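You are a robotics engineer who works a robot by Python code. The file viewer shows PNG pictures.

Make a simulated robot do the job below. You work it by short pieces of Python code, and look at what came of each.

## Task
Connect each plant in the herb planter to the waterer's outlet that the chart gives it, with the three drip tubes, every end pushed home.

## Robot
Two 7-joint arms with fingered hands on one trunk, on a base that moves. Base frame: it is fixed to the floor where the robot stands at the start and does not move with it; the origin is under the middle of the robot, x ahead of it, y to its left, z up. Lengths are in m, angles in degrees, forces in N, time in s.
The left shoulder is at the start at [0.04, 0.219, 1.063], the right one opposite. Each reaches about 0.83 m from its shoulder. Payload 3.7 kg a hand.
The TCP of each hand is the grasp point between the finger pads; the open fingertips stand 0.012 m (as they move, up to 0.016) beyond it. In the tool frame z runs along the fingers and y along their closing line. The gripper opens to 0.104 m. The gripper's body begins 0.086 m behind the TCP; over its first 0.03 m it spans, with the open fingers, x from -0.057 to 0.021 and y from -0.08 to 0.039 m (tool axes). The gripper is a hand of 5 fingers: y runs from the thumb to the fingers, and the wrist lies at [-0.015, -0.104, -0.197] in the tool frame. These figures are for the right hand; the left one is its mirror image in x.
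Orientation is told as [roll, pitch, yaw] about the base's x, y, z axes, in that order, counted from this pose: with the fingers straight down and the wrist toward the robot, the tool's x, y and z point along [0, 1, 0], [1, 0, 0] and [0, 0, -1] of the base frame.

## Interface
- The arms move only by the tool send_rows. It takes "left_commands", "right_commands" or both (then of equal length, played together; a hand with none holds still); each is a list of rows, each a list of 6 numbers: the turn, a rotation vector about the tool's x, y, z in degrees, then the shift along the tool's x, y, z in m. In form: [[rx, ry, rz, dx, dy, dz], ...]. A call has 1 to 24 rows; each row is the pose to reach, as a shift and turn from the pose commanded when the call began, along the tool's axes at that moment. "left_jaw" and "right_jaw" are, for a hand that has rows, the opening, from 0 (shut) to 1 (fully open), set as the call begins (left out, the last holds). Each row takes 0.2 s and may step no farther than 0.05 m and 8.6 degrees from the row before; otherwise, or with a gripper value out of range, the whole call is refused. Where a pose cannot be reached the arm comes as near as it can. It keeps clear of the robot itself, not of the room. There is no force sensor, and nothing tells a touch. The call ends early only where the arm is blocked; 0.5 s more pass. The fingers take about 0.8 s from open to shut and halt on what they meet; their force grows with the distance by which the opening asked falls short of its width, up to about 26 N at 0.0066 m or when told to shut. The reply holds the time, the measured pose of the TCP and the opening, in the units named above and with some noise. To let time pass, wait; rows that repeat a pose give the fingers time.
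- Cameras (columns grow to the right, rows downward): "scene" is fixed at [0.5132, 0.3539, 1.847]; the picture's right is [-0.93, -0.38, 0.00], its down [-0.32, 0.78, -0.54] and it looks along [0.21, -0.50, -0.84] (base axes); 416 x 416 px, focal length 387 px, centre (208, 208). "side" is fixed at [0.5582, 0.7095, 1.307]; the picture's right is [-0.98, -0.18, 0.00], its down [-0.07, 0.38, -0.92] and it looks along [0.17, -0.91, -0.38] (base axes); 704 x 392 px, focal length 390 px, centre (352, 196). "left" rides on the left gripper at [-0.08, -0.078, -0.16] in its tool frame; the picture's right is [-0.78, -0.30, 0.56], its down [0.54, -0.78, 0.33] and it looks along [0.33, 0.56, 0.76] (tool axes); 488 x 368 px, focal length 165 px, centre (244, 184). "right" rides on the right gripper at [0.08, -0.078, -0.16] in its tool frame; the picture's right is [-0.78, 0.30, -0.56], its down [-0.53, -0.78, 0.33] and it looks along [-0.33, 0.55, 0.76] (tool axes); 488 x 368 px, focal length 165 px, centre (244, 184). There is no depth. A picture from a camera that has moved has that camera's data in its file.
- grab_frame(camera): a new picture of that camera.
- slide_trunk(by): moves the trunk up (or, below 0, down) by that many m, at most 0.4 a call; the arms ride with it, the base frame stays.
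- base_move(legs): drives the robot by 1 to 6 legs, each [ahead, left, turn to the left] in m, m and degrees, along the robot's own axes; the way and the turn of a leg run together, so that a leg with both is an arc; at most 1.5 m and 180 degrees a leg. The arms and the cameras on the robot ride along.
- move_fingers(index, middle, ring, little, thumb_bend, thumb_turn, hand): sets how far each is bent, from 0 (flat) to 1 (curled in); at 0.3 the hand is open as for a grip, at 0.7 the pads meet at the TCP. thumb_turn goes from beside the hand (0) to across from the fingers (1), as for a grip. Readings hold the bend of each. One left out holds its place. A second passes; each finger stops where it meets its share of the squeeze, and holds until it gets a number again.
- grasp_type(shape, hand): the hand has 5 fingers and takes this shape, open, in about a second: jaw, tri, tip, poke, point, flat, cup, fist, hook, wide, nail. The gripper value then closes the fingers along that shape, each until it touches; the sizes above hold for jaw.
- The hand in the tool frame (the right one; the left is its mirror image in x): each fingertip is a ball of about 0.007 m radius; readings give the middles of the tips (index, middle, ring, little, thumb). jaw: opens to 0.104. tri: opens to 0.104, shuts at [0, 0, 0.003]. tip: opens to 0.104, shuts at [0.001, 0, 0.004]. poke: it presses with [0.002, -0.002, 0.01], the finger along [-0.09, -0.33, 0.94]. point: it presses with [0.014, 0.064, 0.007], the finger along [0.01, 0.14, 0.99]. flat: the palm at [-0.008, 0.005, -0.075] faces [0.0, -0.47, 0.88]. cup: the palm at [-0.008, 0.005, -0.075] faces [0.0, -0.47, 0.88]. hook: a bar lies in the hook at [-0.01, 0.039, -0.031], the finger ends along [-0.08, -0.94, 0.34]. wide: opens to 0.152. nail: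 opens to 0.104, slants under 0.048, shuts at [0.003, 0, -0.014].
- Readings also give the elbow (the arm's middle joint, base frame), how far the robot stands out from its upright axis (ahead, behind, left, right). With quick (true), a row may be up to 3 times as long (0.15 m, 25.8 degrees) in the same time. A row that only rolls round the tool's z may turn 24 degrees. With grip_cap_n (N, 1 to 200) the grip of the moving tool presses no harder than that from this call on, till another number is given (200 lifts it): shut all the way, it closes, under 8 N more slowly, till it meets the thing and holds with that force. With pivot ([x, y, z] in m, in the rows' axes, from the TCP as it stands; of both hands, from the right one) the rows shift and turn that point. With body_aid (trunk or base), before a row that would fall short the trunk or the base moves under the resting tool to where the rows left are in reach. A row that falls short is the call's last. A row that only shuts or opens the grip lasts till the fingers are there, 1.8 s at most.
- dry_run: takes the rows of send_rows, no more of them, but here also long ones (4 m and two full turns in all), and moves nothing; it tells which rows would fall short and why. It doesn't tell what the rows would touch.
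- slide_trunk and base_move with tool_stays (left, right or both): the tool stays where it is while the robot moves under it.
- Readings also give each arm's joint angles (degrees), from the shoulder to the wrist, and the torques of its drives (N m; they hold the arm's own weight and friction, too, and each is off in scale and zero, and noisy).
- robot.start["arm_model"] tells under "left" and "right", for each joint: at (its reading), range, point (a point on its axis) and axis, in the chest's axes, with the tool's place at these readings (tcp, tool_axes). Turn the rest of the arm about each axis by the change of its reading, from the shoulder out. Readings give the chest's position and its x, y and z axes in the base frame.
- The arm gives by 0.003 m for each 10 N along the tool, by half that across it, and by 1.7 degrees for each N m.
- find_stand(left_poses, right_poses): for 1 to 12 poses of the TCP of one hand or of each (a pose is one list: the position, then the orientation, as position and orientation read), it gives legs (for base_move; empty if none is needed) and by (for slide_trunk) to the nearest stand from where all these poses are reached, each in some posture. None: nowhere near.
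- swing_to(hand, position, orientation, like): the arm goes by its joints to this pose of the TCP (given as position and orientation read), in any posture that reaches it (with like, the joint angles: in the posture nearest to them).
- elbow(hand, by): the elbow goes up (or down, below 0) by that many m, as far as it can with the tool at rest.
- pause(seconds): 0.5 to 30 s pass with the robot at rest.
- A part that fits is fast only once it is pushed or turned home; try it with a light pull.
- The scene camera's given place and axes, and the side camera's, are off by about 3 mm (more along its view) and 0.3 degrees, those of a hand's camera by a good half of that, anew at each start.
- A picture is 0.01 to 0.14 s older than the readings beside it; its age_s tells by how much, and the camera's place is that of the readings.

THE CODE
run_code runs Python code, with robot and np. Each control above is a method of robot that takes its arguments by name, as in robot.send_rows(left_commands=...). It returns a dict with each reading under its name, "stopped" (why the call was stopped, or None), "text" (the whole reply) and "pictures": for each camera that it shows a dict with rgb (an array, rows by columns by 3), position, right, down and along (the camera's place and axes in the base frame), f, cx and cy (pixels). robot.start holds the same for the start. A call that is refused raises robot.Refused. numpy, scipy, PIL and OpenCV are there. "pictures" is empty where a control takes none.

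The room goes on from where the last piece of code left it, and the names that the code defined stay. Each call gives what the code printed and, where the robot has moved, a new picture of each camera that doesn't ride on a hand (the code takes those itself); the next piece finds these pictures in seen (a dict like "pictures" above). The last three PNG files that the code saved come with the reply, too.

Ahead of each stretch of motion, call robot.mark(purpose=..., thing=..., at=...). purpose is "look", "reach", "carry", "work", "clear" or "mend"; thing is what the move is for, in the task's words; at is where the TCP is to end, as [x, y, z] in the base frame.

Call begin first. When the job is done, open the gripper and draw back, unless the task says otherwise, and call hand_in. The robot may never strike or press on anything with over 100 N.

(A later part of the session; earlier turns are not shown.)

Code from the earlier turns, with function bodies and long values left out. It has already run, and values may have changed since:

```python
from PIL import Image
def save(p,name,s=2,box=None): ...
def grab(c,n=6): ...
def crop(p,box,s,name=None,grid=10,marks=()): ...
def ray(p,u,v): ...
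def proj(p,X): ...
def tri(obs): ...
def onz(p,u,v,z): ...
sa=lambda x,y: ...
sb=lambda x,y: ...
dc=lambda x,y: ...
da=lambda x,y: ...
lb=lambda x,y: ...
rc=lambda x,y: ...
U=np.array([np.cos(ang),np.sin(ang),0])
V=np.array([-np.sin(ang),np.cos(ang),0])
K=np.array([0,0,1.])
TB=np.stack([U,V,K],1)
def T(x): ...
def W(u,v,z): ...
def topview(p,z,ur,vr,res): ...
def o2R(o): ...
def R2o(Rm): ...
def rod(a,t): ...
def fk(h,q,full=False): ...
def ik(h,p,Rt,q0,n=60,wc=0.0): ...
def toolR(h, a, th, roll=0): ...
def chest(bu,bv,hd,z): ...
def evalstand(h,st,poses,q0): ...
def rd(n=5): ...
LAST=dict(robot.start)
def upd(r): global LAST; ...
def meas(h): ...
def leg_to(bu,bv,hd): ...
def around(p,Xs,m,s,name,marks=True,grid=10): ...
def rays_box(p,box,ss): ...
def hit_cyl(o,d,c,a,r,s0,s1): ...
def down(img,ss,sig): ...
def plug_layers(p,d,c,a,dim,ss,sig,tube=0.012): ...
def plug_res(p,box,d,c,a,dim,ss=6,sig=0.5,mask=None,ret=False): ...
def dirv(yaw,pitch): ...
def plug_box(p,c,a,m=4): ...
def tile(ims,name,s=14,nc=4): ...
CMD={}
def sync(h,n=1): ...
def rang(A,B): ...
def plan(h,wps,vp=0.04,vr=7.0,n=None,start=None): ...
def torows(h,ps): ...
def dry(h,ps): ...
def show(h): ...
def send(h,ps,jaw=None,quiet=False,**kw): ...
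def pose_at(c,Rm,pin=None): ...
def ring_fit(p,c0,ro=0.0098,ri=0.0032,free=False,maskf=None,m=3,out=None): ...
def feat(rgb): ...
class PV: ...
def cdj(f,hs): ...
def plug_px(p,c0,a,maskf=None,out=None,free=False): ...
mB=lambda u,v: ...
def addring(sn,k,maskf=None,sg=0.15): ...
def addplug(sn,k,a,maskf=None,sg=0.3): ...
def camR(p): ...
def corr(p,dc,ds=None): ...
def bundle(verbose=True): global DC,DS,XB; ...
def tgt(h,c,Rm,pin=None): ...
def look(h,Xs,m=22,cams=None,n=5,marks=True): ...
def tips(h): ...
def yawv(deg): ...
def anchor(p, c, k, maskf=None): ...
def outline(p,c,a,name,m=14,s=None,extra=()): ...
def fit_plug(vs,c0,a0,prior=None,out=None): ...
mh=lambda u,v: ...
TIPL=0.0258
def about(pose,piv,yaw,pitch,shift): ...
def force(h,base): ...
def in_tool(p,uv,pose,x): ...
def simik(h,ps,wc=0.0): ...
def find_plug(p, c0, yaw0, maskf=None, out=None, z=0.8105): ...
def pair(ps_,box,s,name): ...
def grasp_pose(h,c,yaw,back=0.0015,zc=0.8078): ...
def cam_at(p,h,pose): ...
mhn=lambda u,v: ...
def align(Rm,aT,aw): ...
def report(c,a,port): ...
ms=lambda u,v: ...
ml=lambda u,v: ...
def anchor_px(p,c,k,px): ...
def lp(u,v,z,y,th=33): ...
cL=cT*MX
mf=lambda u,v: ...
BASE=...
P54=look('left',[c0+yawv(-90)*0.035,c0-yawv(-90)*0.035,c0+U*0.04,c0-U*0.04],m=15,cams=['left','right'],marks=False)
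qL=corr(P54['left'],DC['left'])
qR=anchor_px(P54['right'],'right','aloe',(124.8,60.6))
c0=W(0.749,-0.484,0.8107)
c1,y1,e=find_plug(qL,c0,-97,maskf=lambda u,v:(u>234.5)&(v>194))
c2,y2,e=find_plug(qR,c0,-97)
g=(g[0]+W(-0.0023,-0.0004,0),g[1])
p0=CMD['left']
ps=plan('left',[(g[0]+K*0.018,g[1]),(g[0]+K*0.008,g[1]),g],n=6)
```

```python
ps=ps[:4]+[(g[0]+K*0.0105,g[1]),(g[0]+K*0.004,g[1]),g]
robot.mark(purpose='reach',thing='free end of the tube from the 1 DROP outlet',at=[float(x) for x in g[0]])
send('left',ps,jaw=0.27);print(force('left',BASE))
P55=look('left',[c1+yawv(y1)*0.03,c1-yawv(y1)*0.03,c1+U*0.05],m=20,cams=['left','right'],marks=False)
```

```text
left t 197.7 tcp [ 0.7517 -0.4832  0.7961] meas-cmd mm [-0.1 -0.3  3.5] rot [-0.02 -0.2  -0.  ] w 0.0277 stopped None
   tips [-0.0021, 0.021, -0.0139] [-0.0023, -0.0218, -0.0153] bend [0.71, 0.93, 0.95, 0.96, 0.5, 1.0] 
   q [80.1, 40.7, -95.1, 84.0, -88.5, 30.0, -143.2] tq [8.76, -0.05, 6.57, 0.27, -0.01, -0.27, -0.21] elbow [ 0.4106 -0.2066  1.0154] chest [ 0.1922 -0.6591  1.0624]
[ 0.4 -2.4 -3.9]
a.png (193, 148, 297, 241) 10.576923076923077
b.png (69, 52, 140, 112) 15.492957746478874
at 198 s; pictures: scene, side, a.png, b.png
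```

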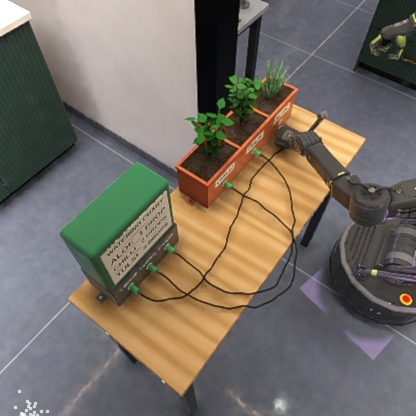

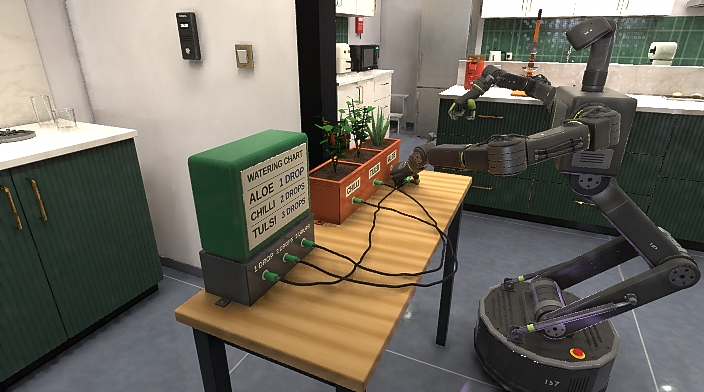

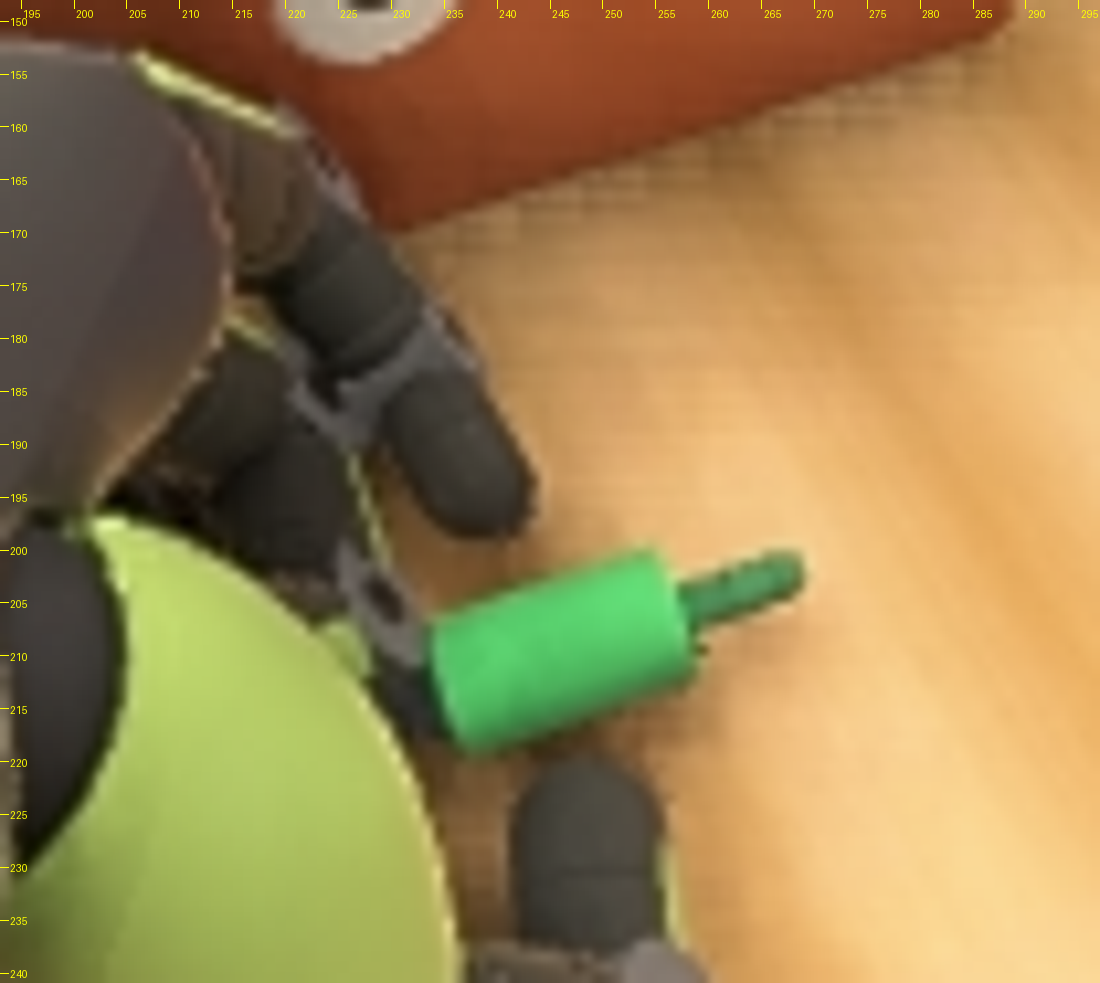

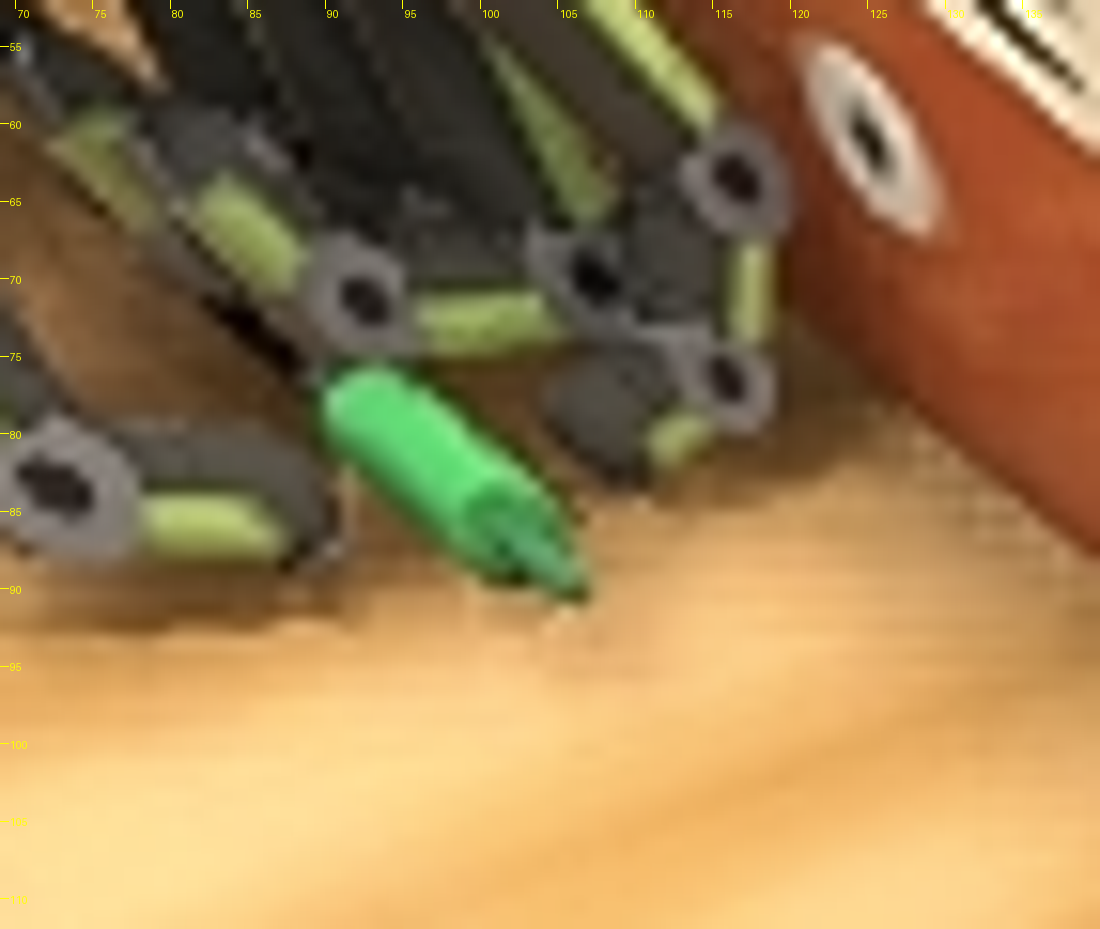

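```python
g=CMD['left']
send('left',[g],jaw=0,grip_cap_n=5)
if LAST['left_grip_width']>0.0125: send('left',[g])
if LAST['left_grip_width']<0.0135:
    robot.mark(purpose='carry',thing='tube from the 1 DROP outlet to the ALOE port',at=[float(x) for x in XB['aloe']-U*0.035-K*0.018])
    send('left',[(g[0]+d,g[1]) for d in (W(0,0,0.003),W(-0.0005,0,0.010),W(-0.002,0,0.018),W(-0.004,0,0.026))],grip_cap_n=18)
P56=look('left',[c1+yawv(y1)*0.03+K*0.02,c1-yawv(y1)*0.03+K*0.02],m=22,cams=['left','right'],marks=False)
```

```text
left t 199.3 tcp [ 0.7511 -0.483   0.7943] meas-cmd mm [-0.7 -0.1  1.7] rot [-0.1   0.01 -0.  ] w 0.0093 stopped None
   tips [-0.0036, 0.0112, -0.0128] [-0.0027, -0.0155, -0.0148] bend [0.74, 0.96, 0.97, 0.99, 0.5, 1.0] 
   q [80.1, 40.6, -95.1, 83.9, -88.5, 30.0, -143.2] tq [9.46, 0.52, 7.58, -0.11, 0.02, -0.42, -0.23] elbow [ 0.4106 -0.2066  1.0154] chest [ 0.192  -0.6591  1.0624]
left t 200.5 tcp [ 0.7472 -0.4843  0.8183] meas-cmd mm [-0.6 -1.4 -0.3] rot [-0.1   0.01 -0.  ] w 0.0083 stopped None
   tips [-0.0038, 0.0116, -0.0131] [-0.0022, -0.0144, -0.0151] bend [0.74, 1.0, 1.0, 1.0, 0.5, 1.0] 
   q [83.7, 41.9, -96.2, 86.8, -88.4, 31.5, -140.4] tq [10.67, 0.36, 9.2, -0.07, 0.12, -0.59, -0.17] elbow [ 0.4087 -0.2038  1.0337] chest [ 0.1924 -0.659   1.0626]
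a.png (189, 171, 297, 242) 10.185185185185185
b.png (63, 41, 128, 105) 16.923076923076923
at 201 s; pictures: scene, side, a.png, b.png
```

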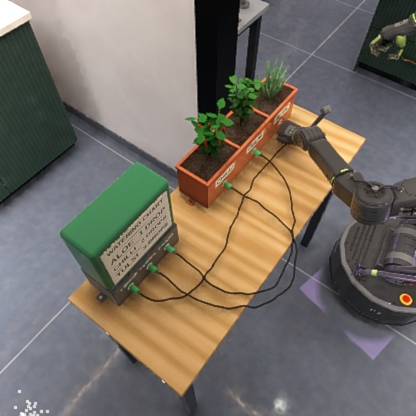

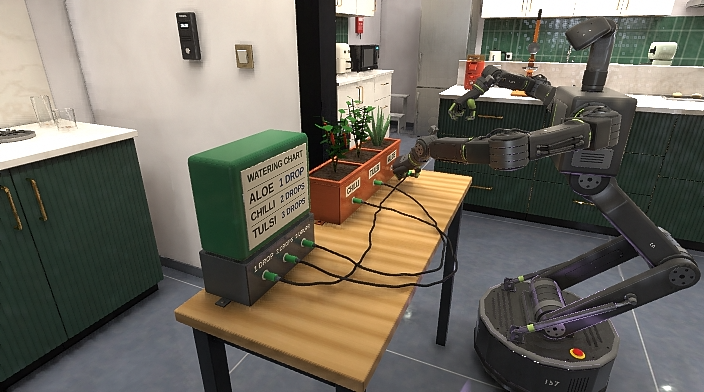

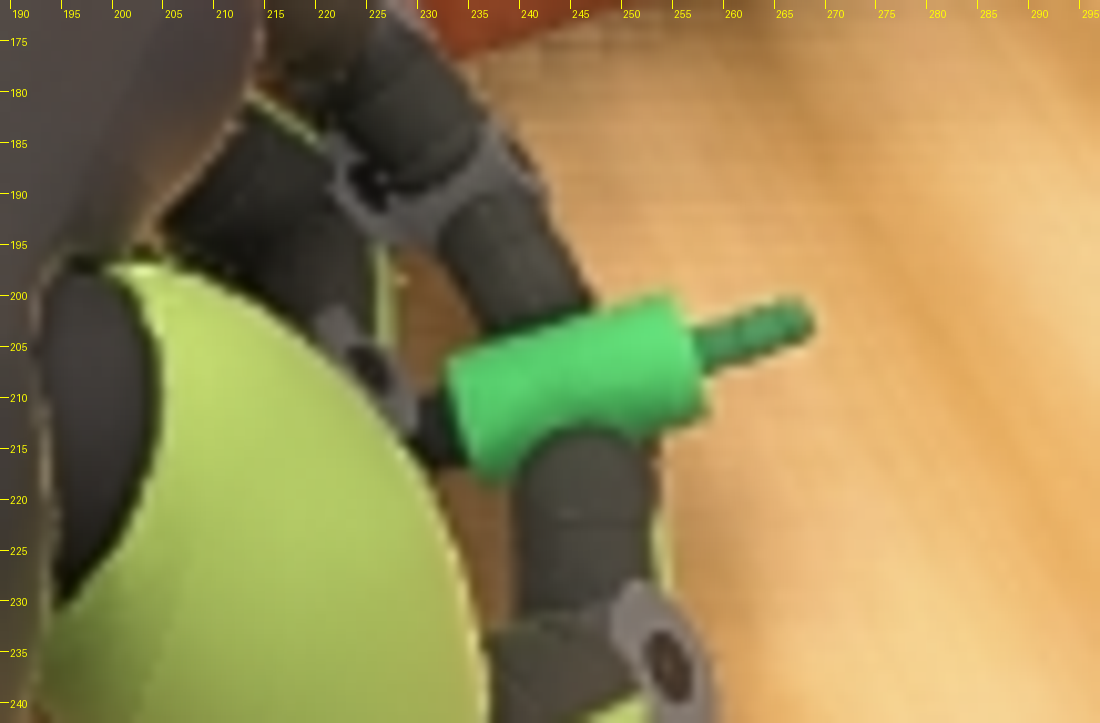

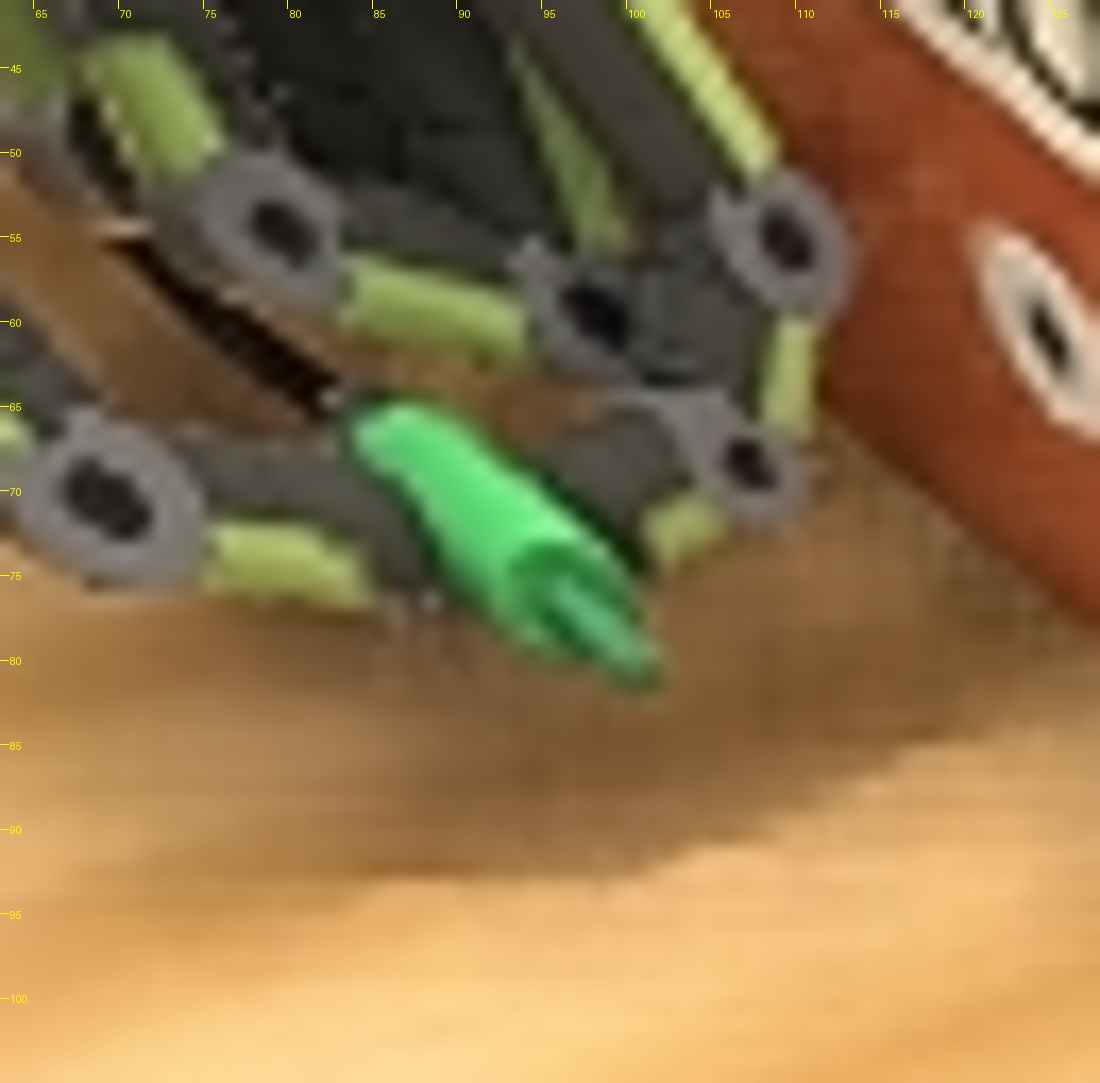

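```python
port=XB['aloe']
fin=tgt('left',port-U*(TIPL+0.013)+W(0,0.001,-0.0055),toolR('left',yawv(1),33),cL)
w1=tgt('left',W(0.741,-0.478,0.843),toolR('left',yawv(-65),33),cL)
w2=tgt('left',W(0.750,-0.480,0.845),toolR('left',yawv(-28),33),cL)
ps=plan('left',[w1,w2,fin],vp=0.02,vr=5.5)
r=dry('left',ps)
for q in ps[::2]: print(T(q[0]),round(rang(q[1],fin[1]),1))
if len(ps)<=24 and 'every row is in reach' in r['text']:
    robot.mark(purpose='carry',thing='tube from the 1 DROP outlet to the ALOE port',at=[float(x) for x in fin[0]])
    send('left',ps);BASE=LAST
    P57=look('left',[port,port-U*0.05],m=18,cams=['left','side','right'],marks=False)
```

```text
19 rows; every row is in reach
left fingertips at the last pose, as now bent (base frame): [[0.625, -0.657, 0.842], [0.588, -0.661, 0.874], [0.571, -0.66, 0.87], [0.558, -0.657, 0.868], [0.617, -0.681, 0.843]]
[ 0.7473 -0.4825  0.8196] 93.6
[ 0.7455 -0.4808  0.8241] 83.3
[ 0.7447 -0.4795  0.8277] 72.2
[ 0.7448 -0.4792  0.8292] 61.1
[ 0.7468 -0.4791  0.83  ] 50.0
[ 0.7503 -0.479   0.8306] 38.9
[ 0.7546 -0.4791  0.8307] 27.8
[ 0.7617 -0.4806  0.8303] 16.7
[ 0.772  -0.4839  0.8294] 5.6
[ 0.7778 -0.4858  0.8288] 0.0
left t 205.0 tcp [ 0.7776 -0.4857  0.8291] meas-cmd mm [-0.2  0.1  0.3] rot [0.1 0.2 0.1] w 0.0083 stopped None
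   tips [-0.0038, 0.0116, -0.0131] [-0.0022, -0.0144, -0.0151] bend [0.74, 1.0, 1.0, 1.0, 0.5, 1.0] 
   q [85.8, 10.2, -98.0, 79.6, -135.5, 102.2, -18.1] tq [11.71, -0.33, 7.44, -0.09, -0.73, 0.16, -0.13] elbow [ 0.4982 -0.3479  1.0383] chest [ 0.1917 -0.6602  1.0627]
a.png (211, 177, 302, 237) 12.087912087912088
b.png (373, 149, 422, 187) 22.448979591836736
c.png (83, 42, 142, 83) 18.64406779661017
at 213 s; pictures: scene, side, a.png, b.png, c.png
```

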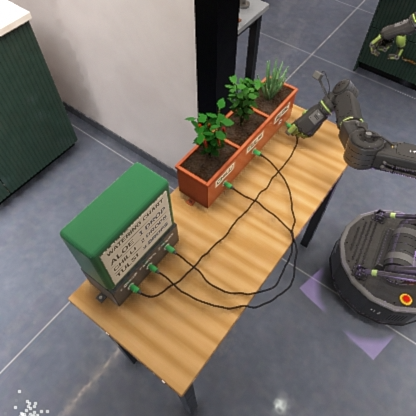

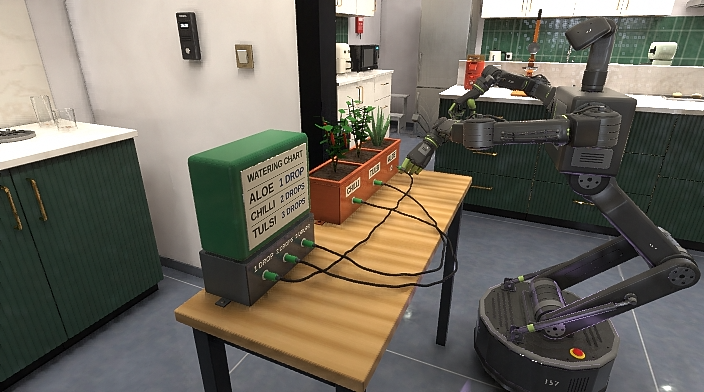

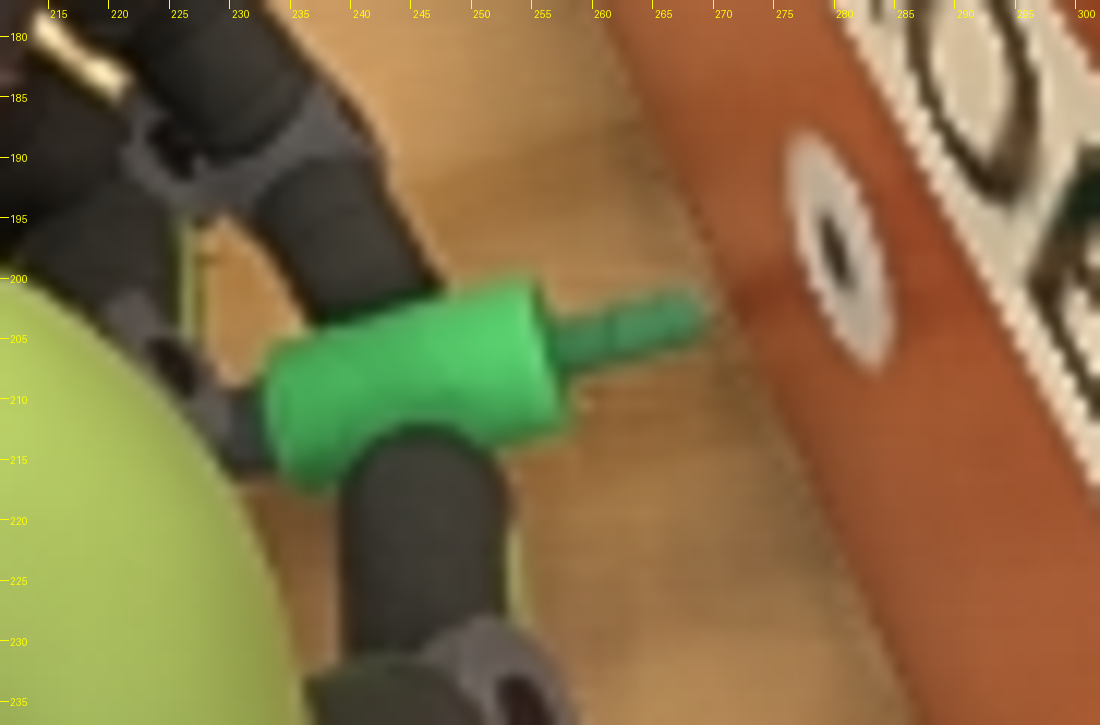

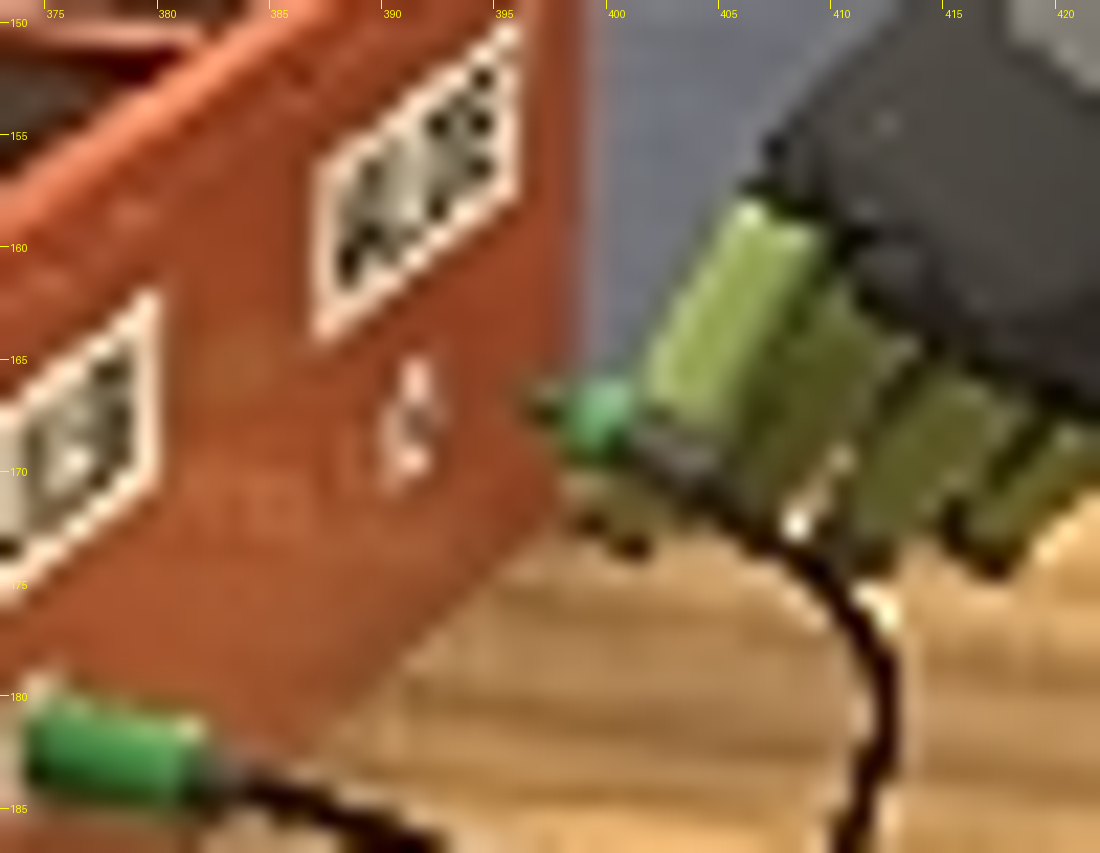

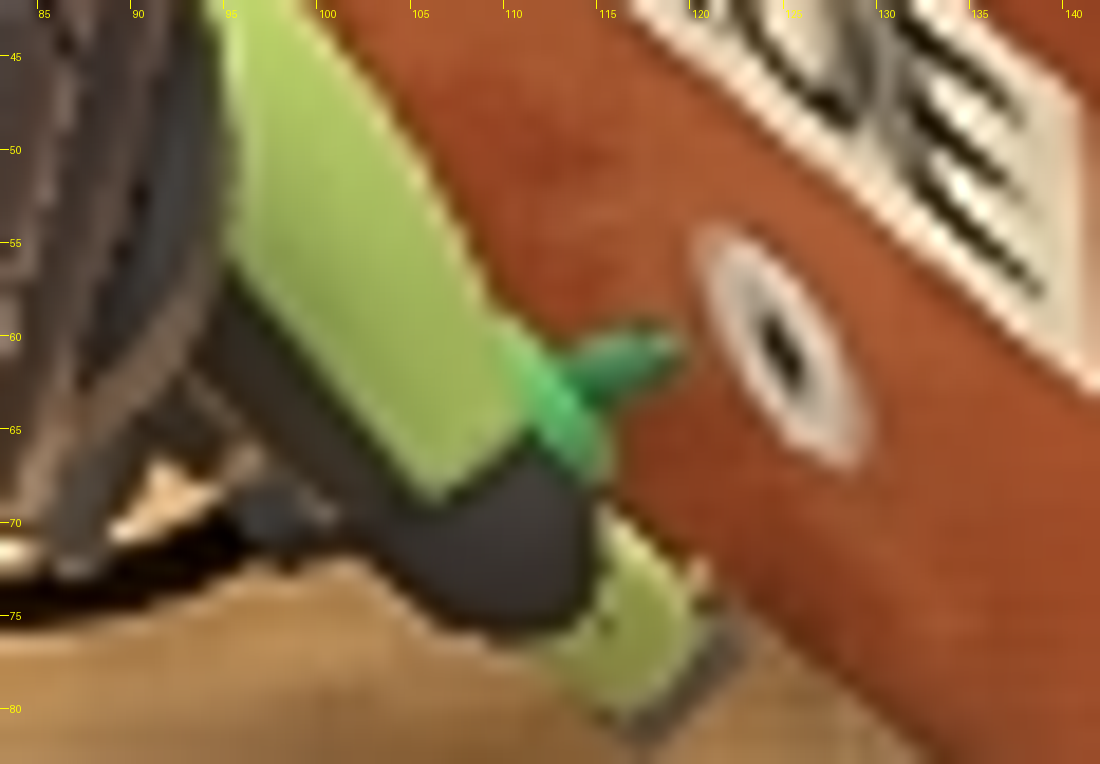

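```python
qL=anchor_px(P57['left'],'left','aloe',(279.9,197.8))
qS=anchor_px(P57['side'],'side','aloe',(391.3,167.8))
qR=anchor_px(P57['right'],'right','aloe',(124.9,60.6))
for nm,obs in [('L+S',[(qL,269.3,202.5),(qS,396.4,166.8)]),('all',[(qL,269.3,202.5),(qS,396.4,166.8),(qR,118.9,60.5)]),('L+R',[(qL,269.3,202.5),(qR,118.9,60.5)])]:
    X,e=tri(obs);print(nm,np.round((X-port)@TB*1e3,1),e)
Xc,e=tri([(qL,231.2,212.6),(qR,97.6,69.6)]);print('collar',np.round((Xc-port)@TB*1e3,1),e)
a=(X-Xc)/np.linalg.norm(X-Xc);print(np.linalg.norm(X-Xc));report(X-a*TIPL,a,port)
outline(qR,X-a*TIPL,a,'a.png');outline(qL,X-a*TIPL,a,'b.png');outline(qS,X-a*TIPL,a,'c.png')
```

```text
L+S [-16.4  -5.1   5.4] [array([-1.4 ,  0.97]), array([-0.43, -0.19])]
all [-16.4  -4.7   5.9] [array([-1.57,  0.5 ]), array([-0.44, -0.27]), array([0.18, 0.37])]
L+R [-15.3  -4.1   5.8] [array([-0.74, -0.25]), array([0.47, 0.12])]
collar [-56.    5.4 -11. ] [array([-1.09, -0.63]), array([0.92, 0.39])]
0.04507894520369624
centre rel [-38.6   1.3  -3.8] tip rel [-15.3  -4.1   5.8] yaw -13.2 pitch 21.8
at 213 s; pictures: a.png, b.png, c.png
```

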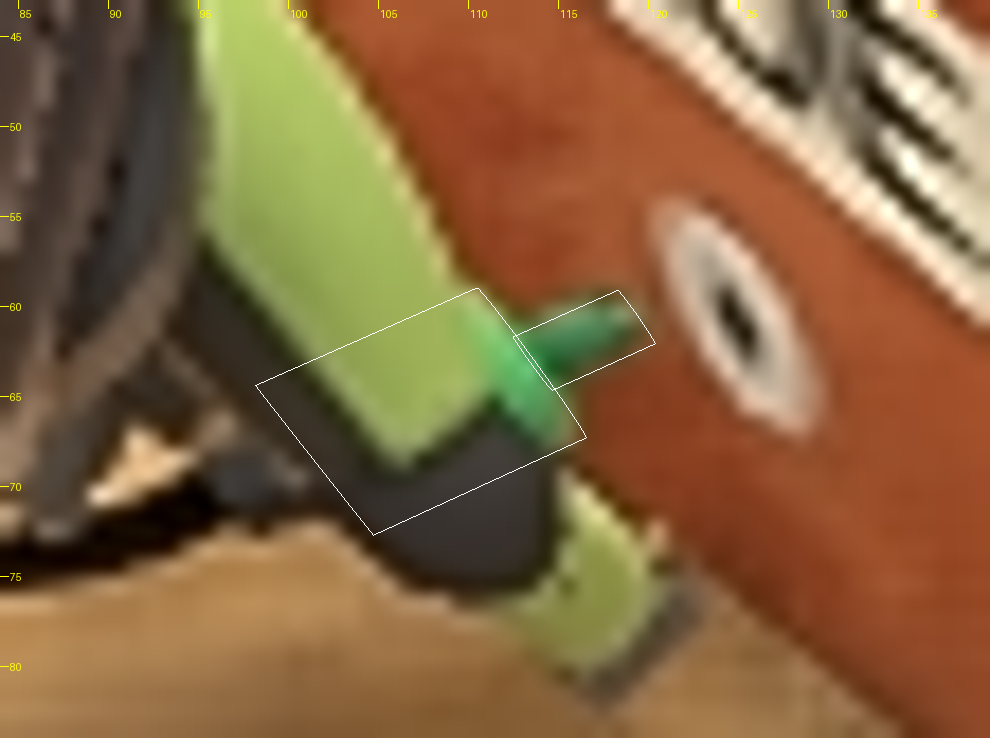

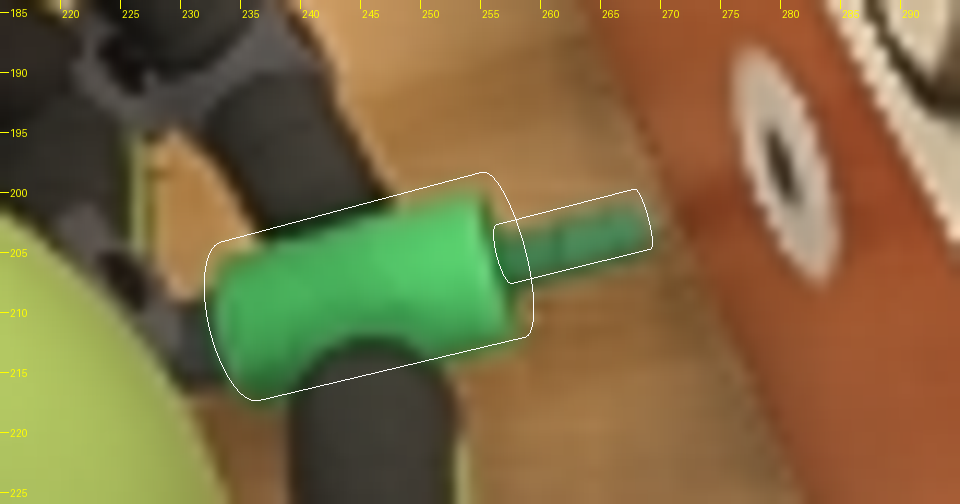

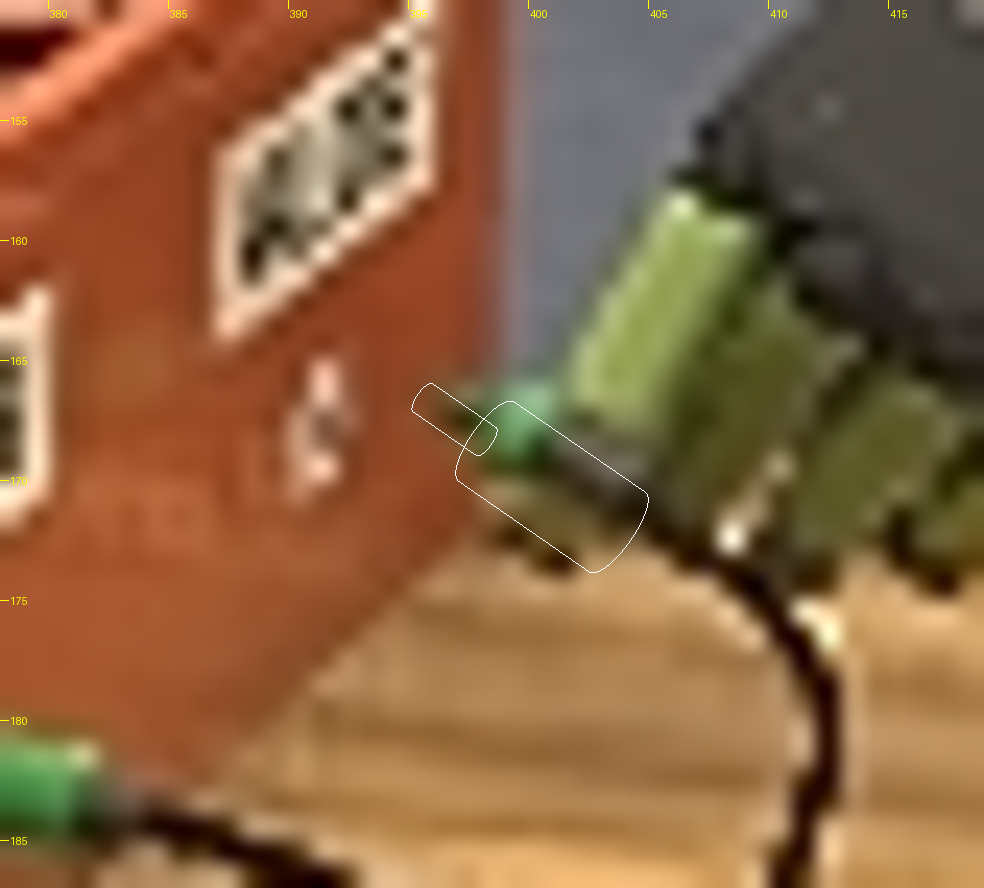

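```python
o_=qL['position'];cf=X-a*0.0128;d=(o_-cf)/np.linalg.norm(o_-cf);print('view dir',np.round(d@TB,3))
for pit,yw in [(8,-6.8),(12,-8.7),(16,-10.5),(22,-13.2)]:
    aa=dirv(np.radians(yw),np.radians(pit));print(pit,yw,'face angle',round(np.degrees(np.arcsin(aa@d)),1),'R',np.round(proj(qR,X-aa*0.0128),1),np.round(proj(qR,X-aa*0.044),1),'S',np.round(proj(qS,X-aa*0.018),1),np.round(proj(qS,X-aa*0.06),1))
psc=grab('scene',8);qC=corr(psc,DC['scene'])
around(qC,[port,port-U*0.08],14,None,'a.png',grid=5,marks=False)
pl=grab('left',12);crop(pl,(225,190,290,222),17,'b.png',grid=5)
pr=grab('right',12);crop(pr,(80,48,135,82),20,'c.png',grid=5)
```

```text
view dir [-0.169 -0.428  0.888]
8 -6.8 face angle 0.5 R [113.3  62.3] [97.4 66.5] S [399.9 168. ] [410.2 171.4]
12 -8.7 face angle 4.9 R [113.3  62.6] [97.7 67.5] S [399.8 168.4] [409.7 172.6]
16 -10.5 face angle 9.2 R [113.4  62.8] [98.2 68.5] S [399.6 168.7] [409.2 173.7]
22 -13.2 face angle 15.7 R [113.6  63.2] [99.1 69.8] S [399.3 169.2] [408.2 175.4]
a.png (265, 108, 313, 145) 22.916666666666668
at 233 s; pictures: a.png, b.png, c.png
```

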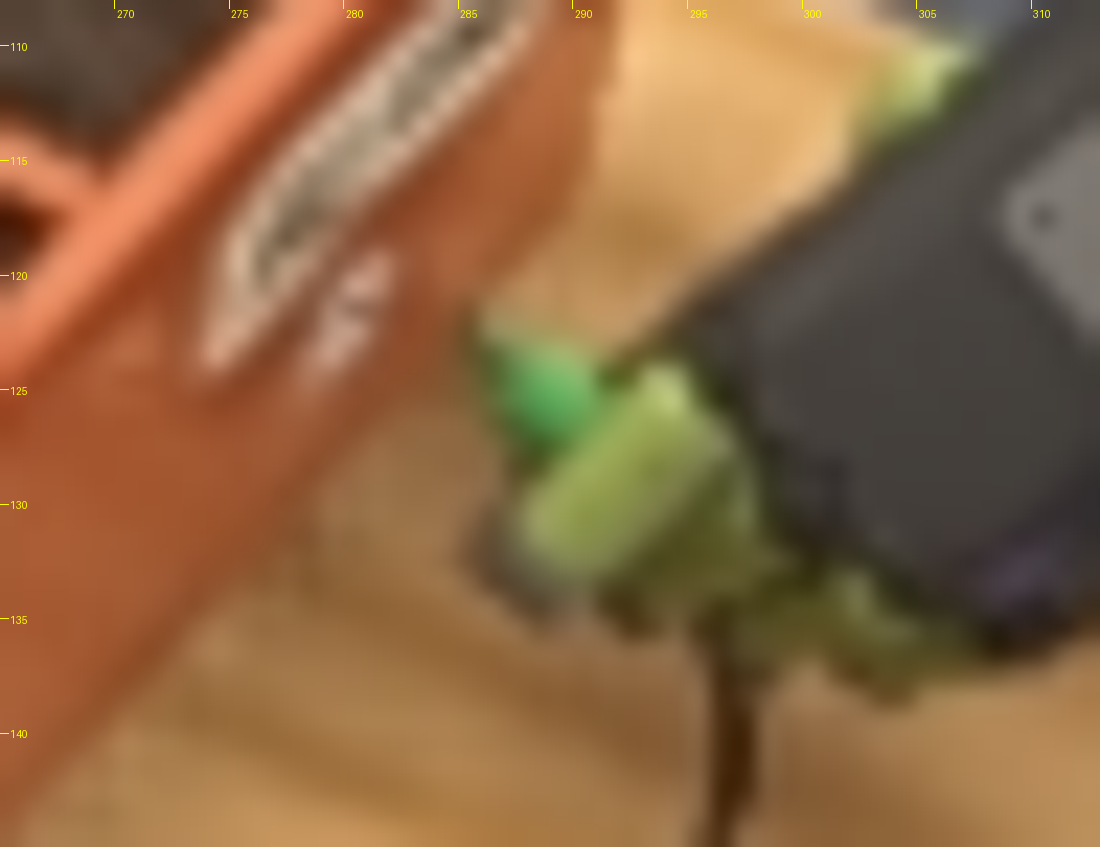

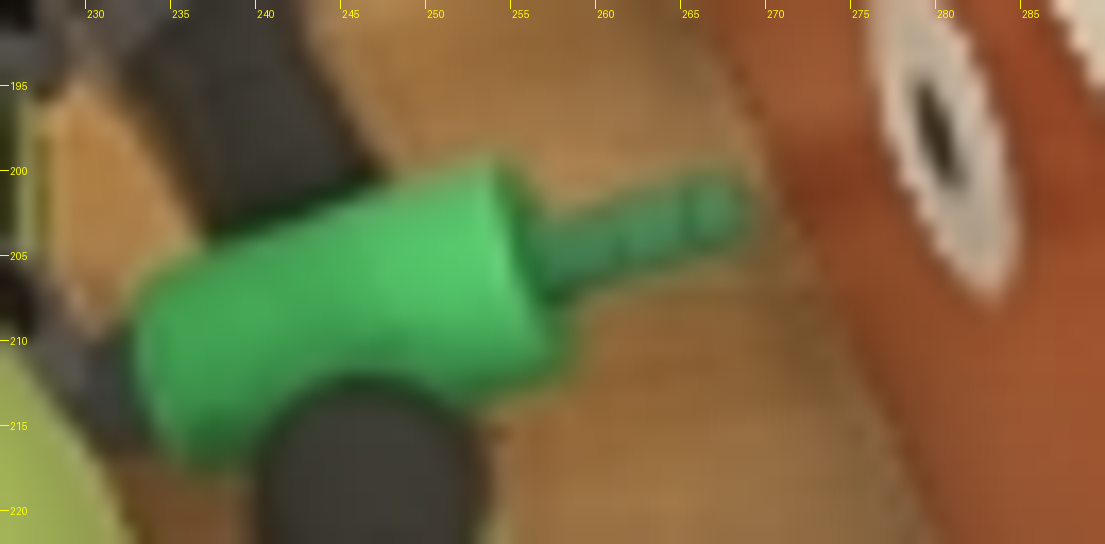

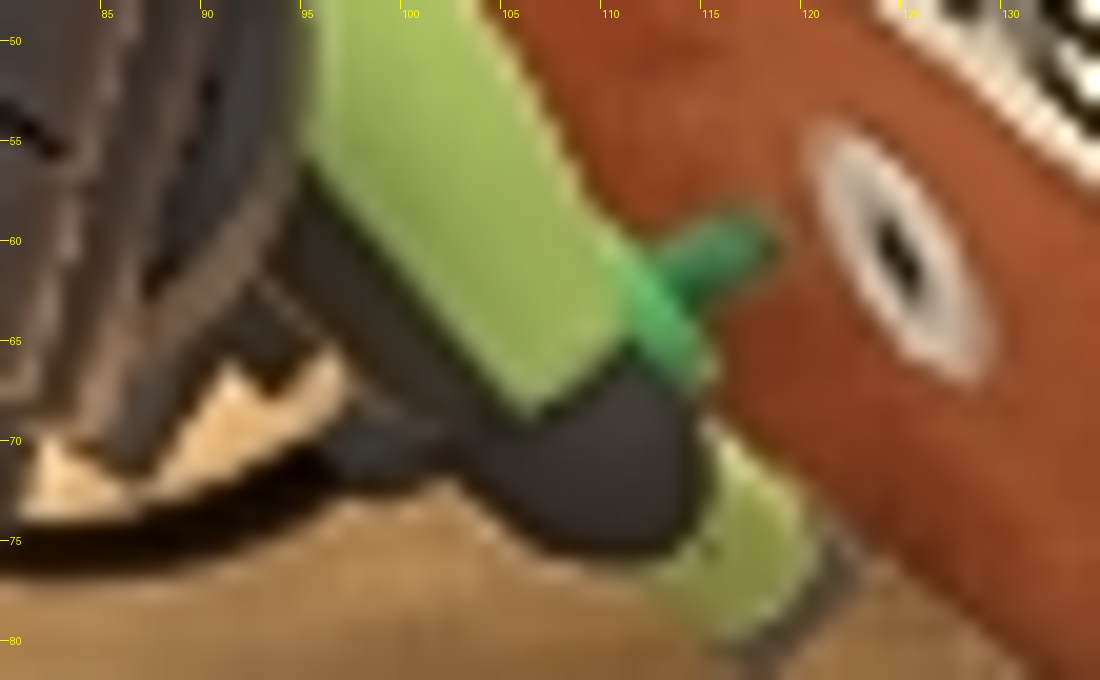

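```python
qL=anchor_px(pl,'left','aloe',(280.1,198.0));qR=anchor_px(pr,'right','aloe',(124.9,60.7))
X,e=tri([(qL,269.1,202.2),(qR,118.3,59.6)]);print('tip',np.round((X-port)@TB*1e3,1),e)
p0=CMD['left']
goal=port+W(-0.007,0.0006,-0.0012)
p1=about(p0,X,3.5,-13,goal-X)
ps=plan('left',[p1],vp=0.008,vr=4,n=5)
print(T(p1[0]),'camera',T(p1[0]+p1[1]@np.array([-0.08,-0.078,-0.16])))
r=dry('left',ps)
if 'every row is in reach' in r['text']:
    robot.mark(purpose='carry',thing='tube from the 1 DROP outlet to the ALOE port',at=[float(x) for x in p1[0]])
    send('left',ps,grip_cap_n=200);BASE=LAST
    P58=look('left',[port,port-U*0.05],m=15,cams=['left','right'],n=1,marks=False)
```

```text
tip [-16.2  -4.5   8.2] [array([-0.88, -0.3 ]), array([0.56, 0.15])]
[ 0.7807 -0.4822  0.8244] camera [ 0.8073 -0.5591  1.0018]
5 rows; every row is in reach
left fingertips at the last pose, as now bent (base frame): [[0.63, -0.656, 0.839], [0.602, -0.663, 0.877], [0.584, -0.662, 0.878], [0.572, -0.66, 0.878], [0.626, -0.679, 0.84]]
left t 238.2 tcp [ 0.7796 -0.4828  0.8253] meas-cmd mm [-1.2 -0.6  0.9] rot [-0.11 -0.21 -0.17] w 0.0082 stopped None
   tips [-0.0037, 0.0094, -0.0133] [-0.0024, -0.0139, -0.0148] bend [0.74, 1.0, 1.0, 1.0, 0.5, 1.0] 
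   q [86.5, 4.8, -95.6, 65.0, -126.5, 104.3, -30.2] tq [12.24, 0.0, 6.55, -0.1, -0.57, 0.16, -0.07] elbow [ 0.5069 -0.3796  1.0418] chest [ 0.1918 -0.6602  1.0627]
a.png (207, 181, 292, 235) 12.941176470588236
b.png (86, 45, 139, 80) 20.754716981132077
at 240 s; pictures: scene, side, a.png, b.png
```

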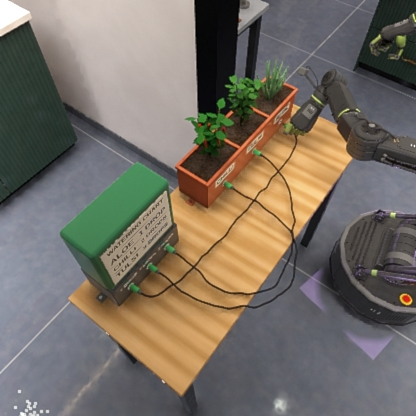

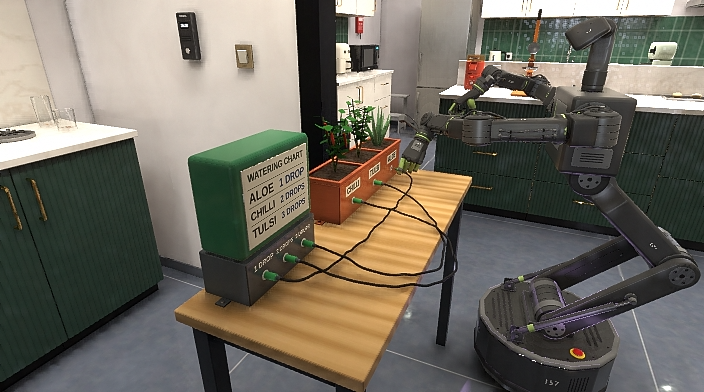

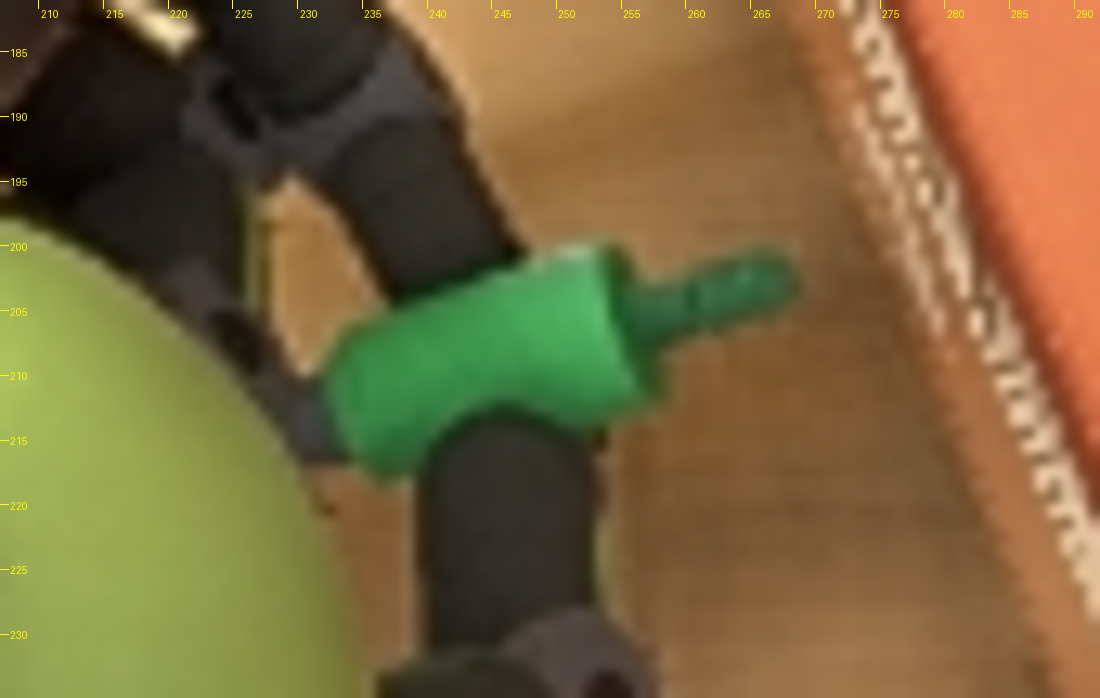

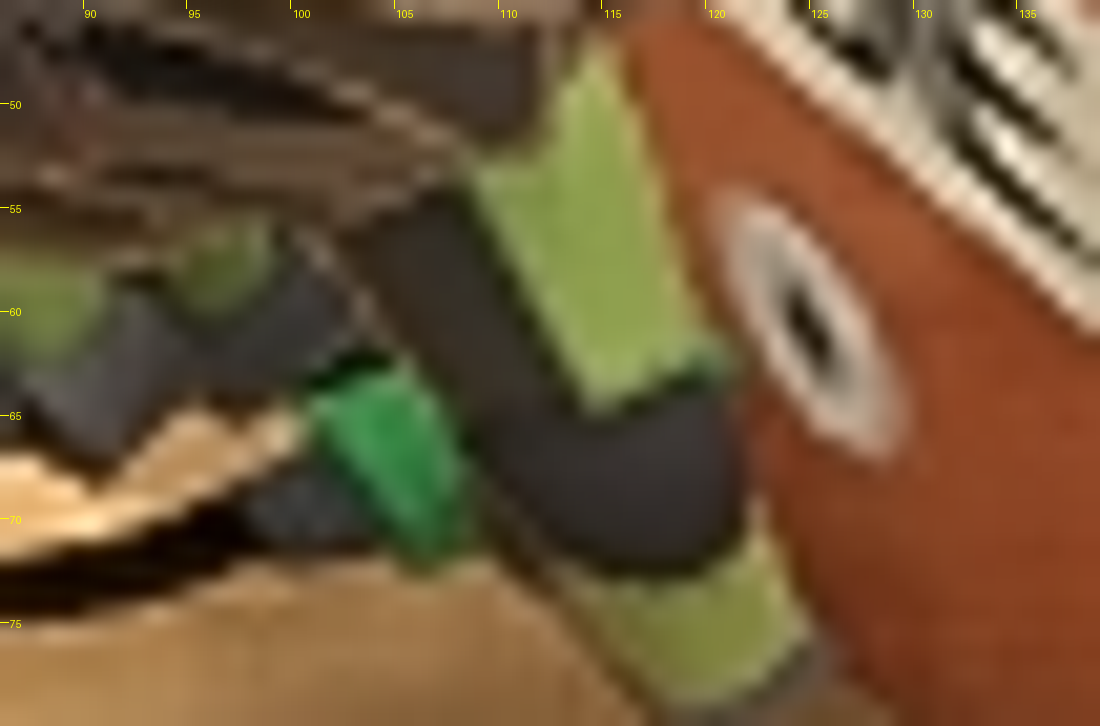

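```python
pl=grab('left',2);pr=grab('right',2);psd=grab('side',2)
ql=corr(pl,DC['left'])
ring=np.array([port+0.011*(np.cos(t)*V+np.sin(t)*K) for t in np.linspace(0,6.283,9)])
print(np.round(proj(ql,port),1),np.round(proj(ql,ring),1).tolist())
crop(pl,(250,180,295,218),24,'a.png',grid=5)
crop(pr,(98,50,134,78),30,'b.png',grid=5)
crop(psd,(385,158,415,180),36,'c.png',grid=5)
```

```text
[272.9 201.2] [[269.5, 192.2], [269.6, 191.3], [271.7, 196.5], [274.7, 204.9], [276.6, 210.9], [276.2, 210.8], [274.0, 205.4], [271.3, 197.9], [269.5, 192.2]]
at 246 s; pictures: a.png, b.png, c.png
```

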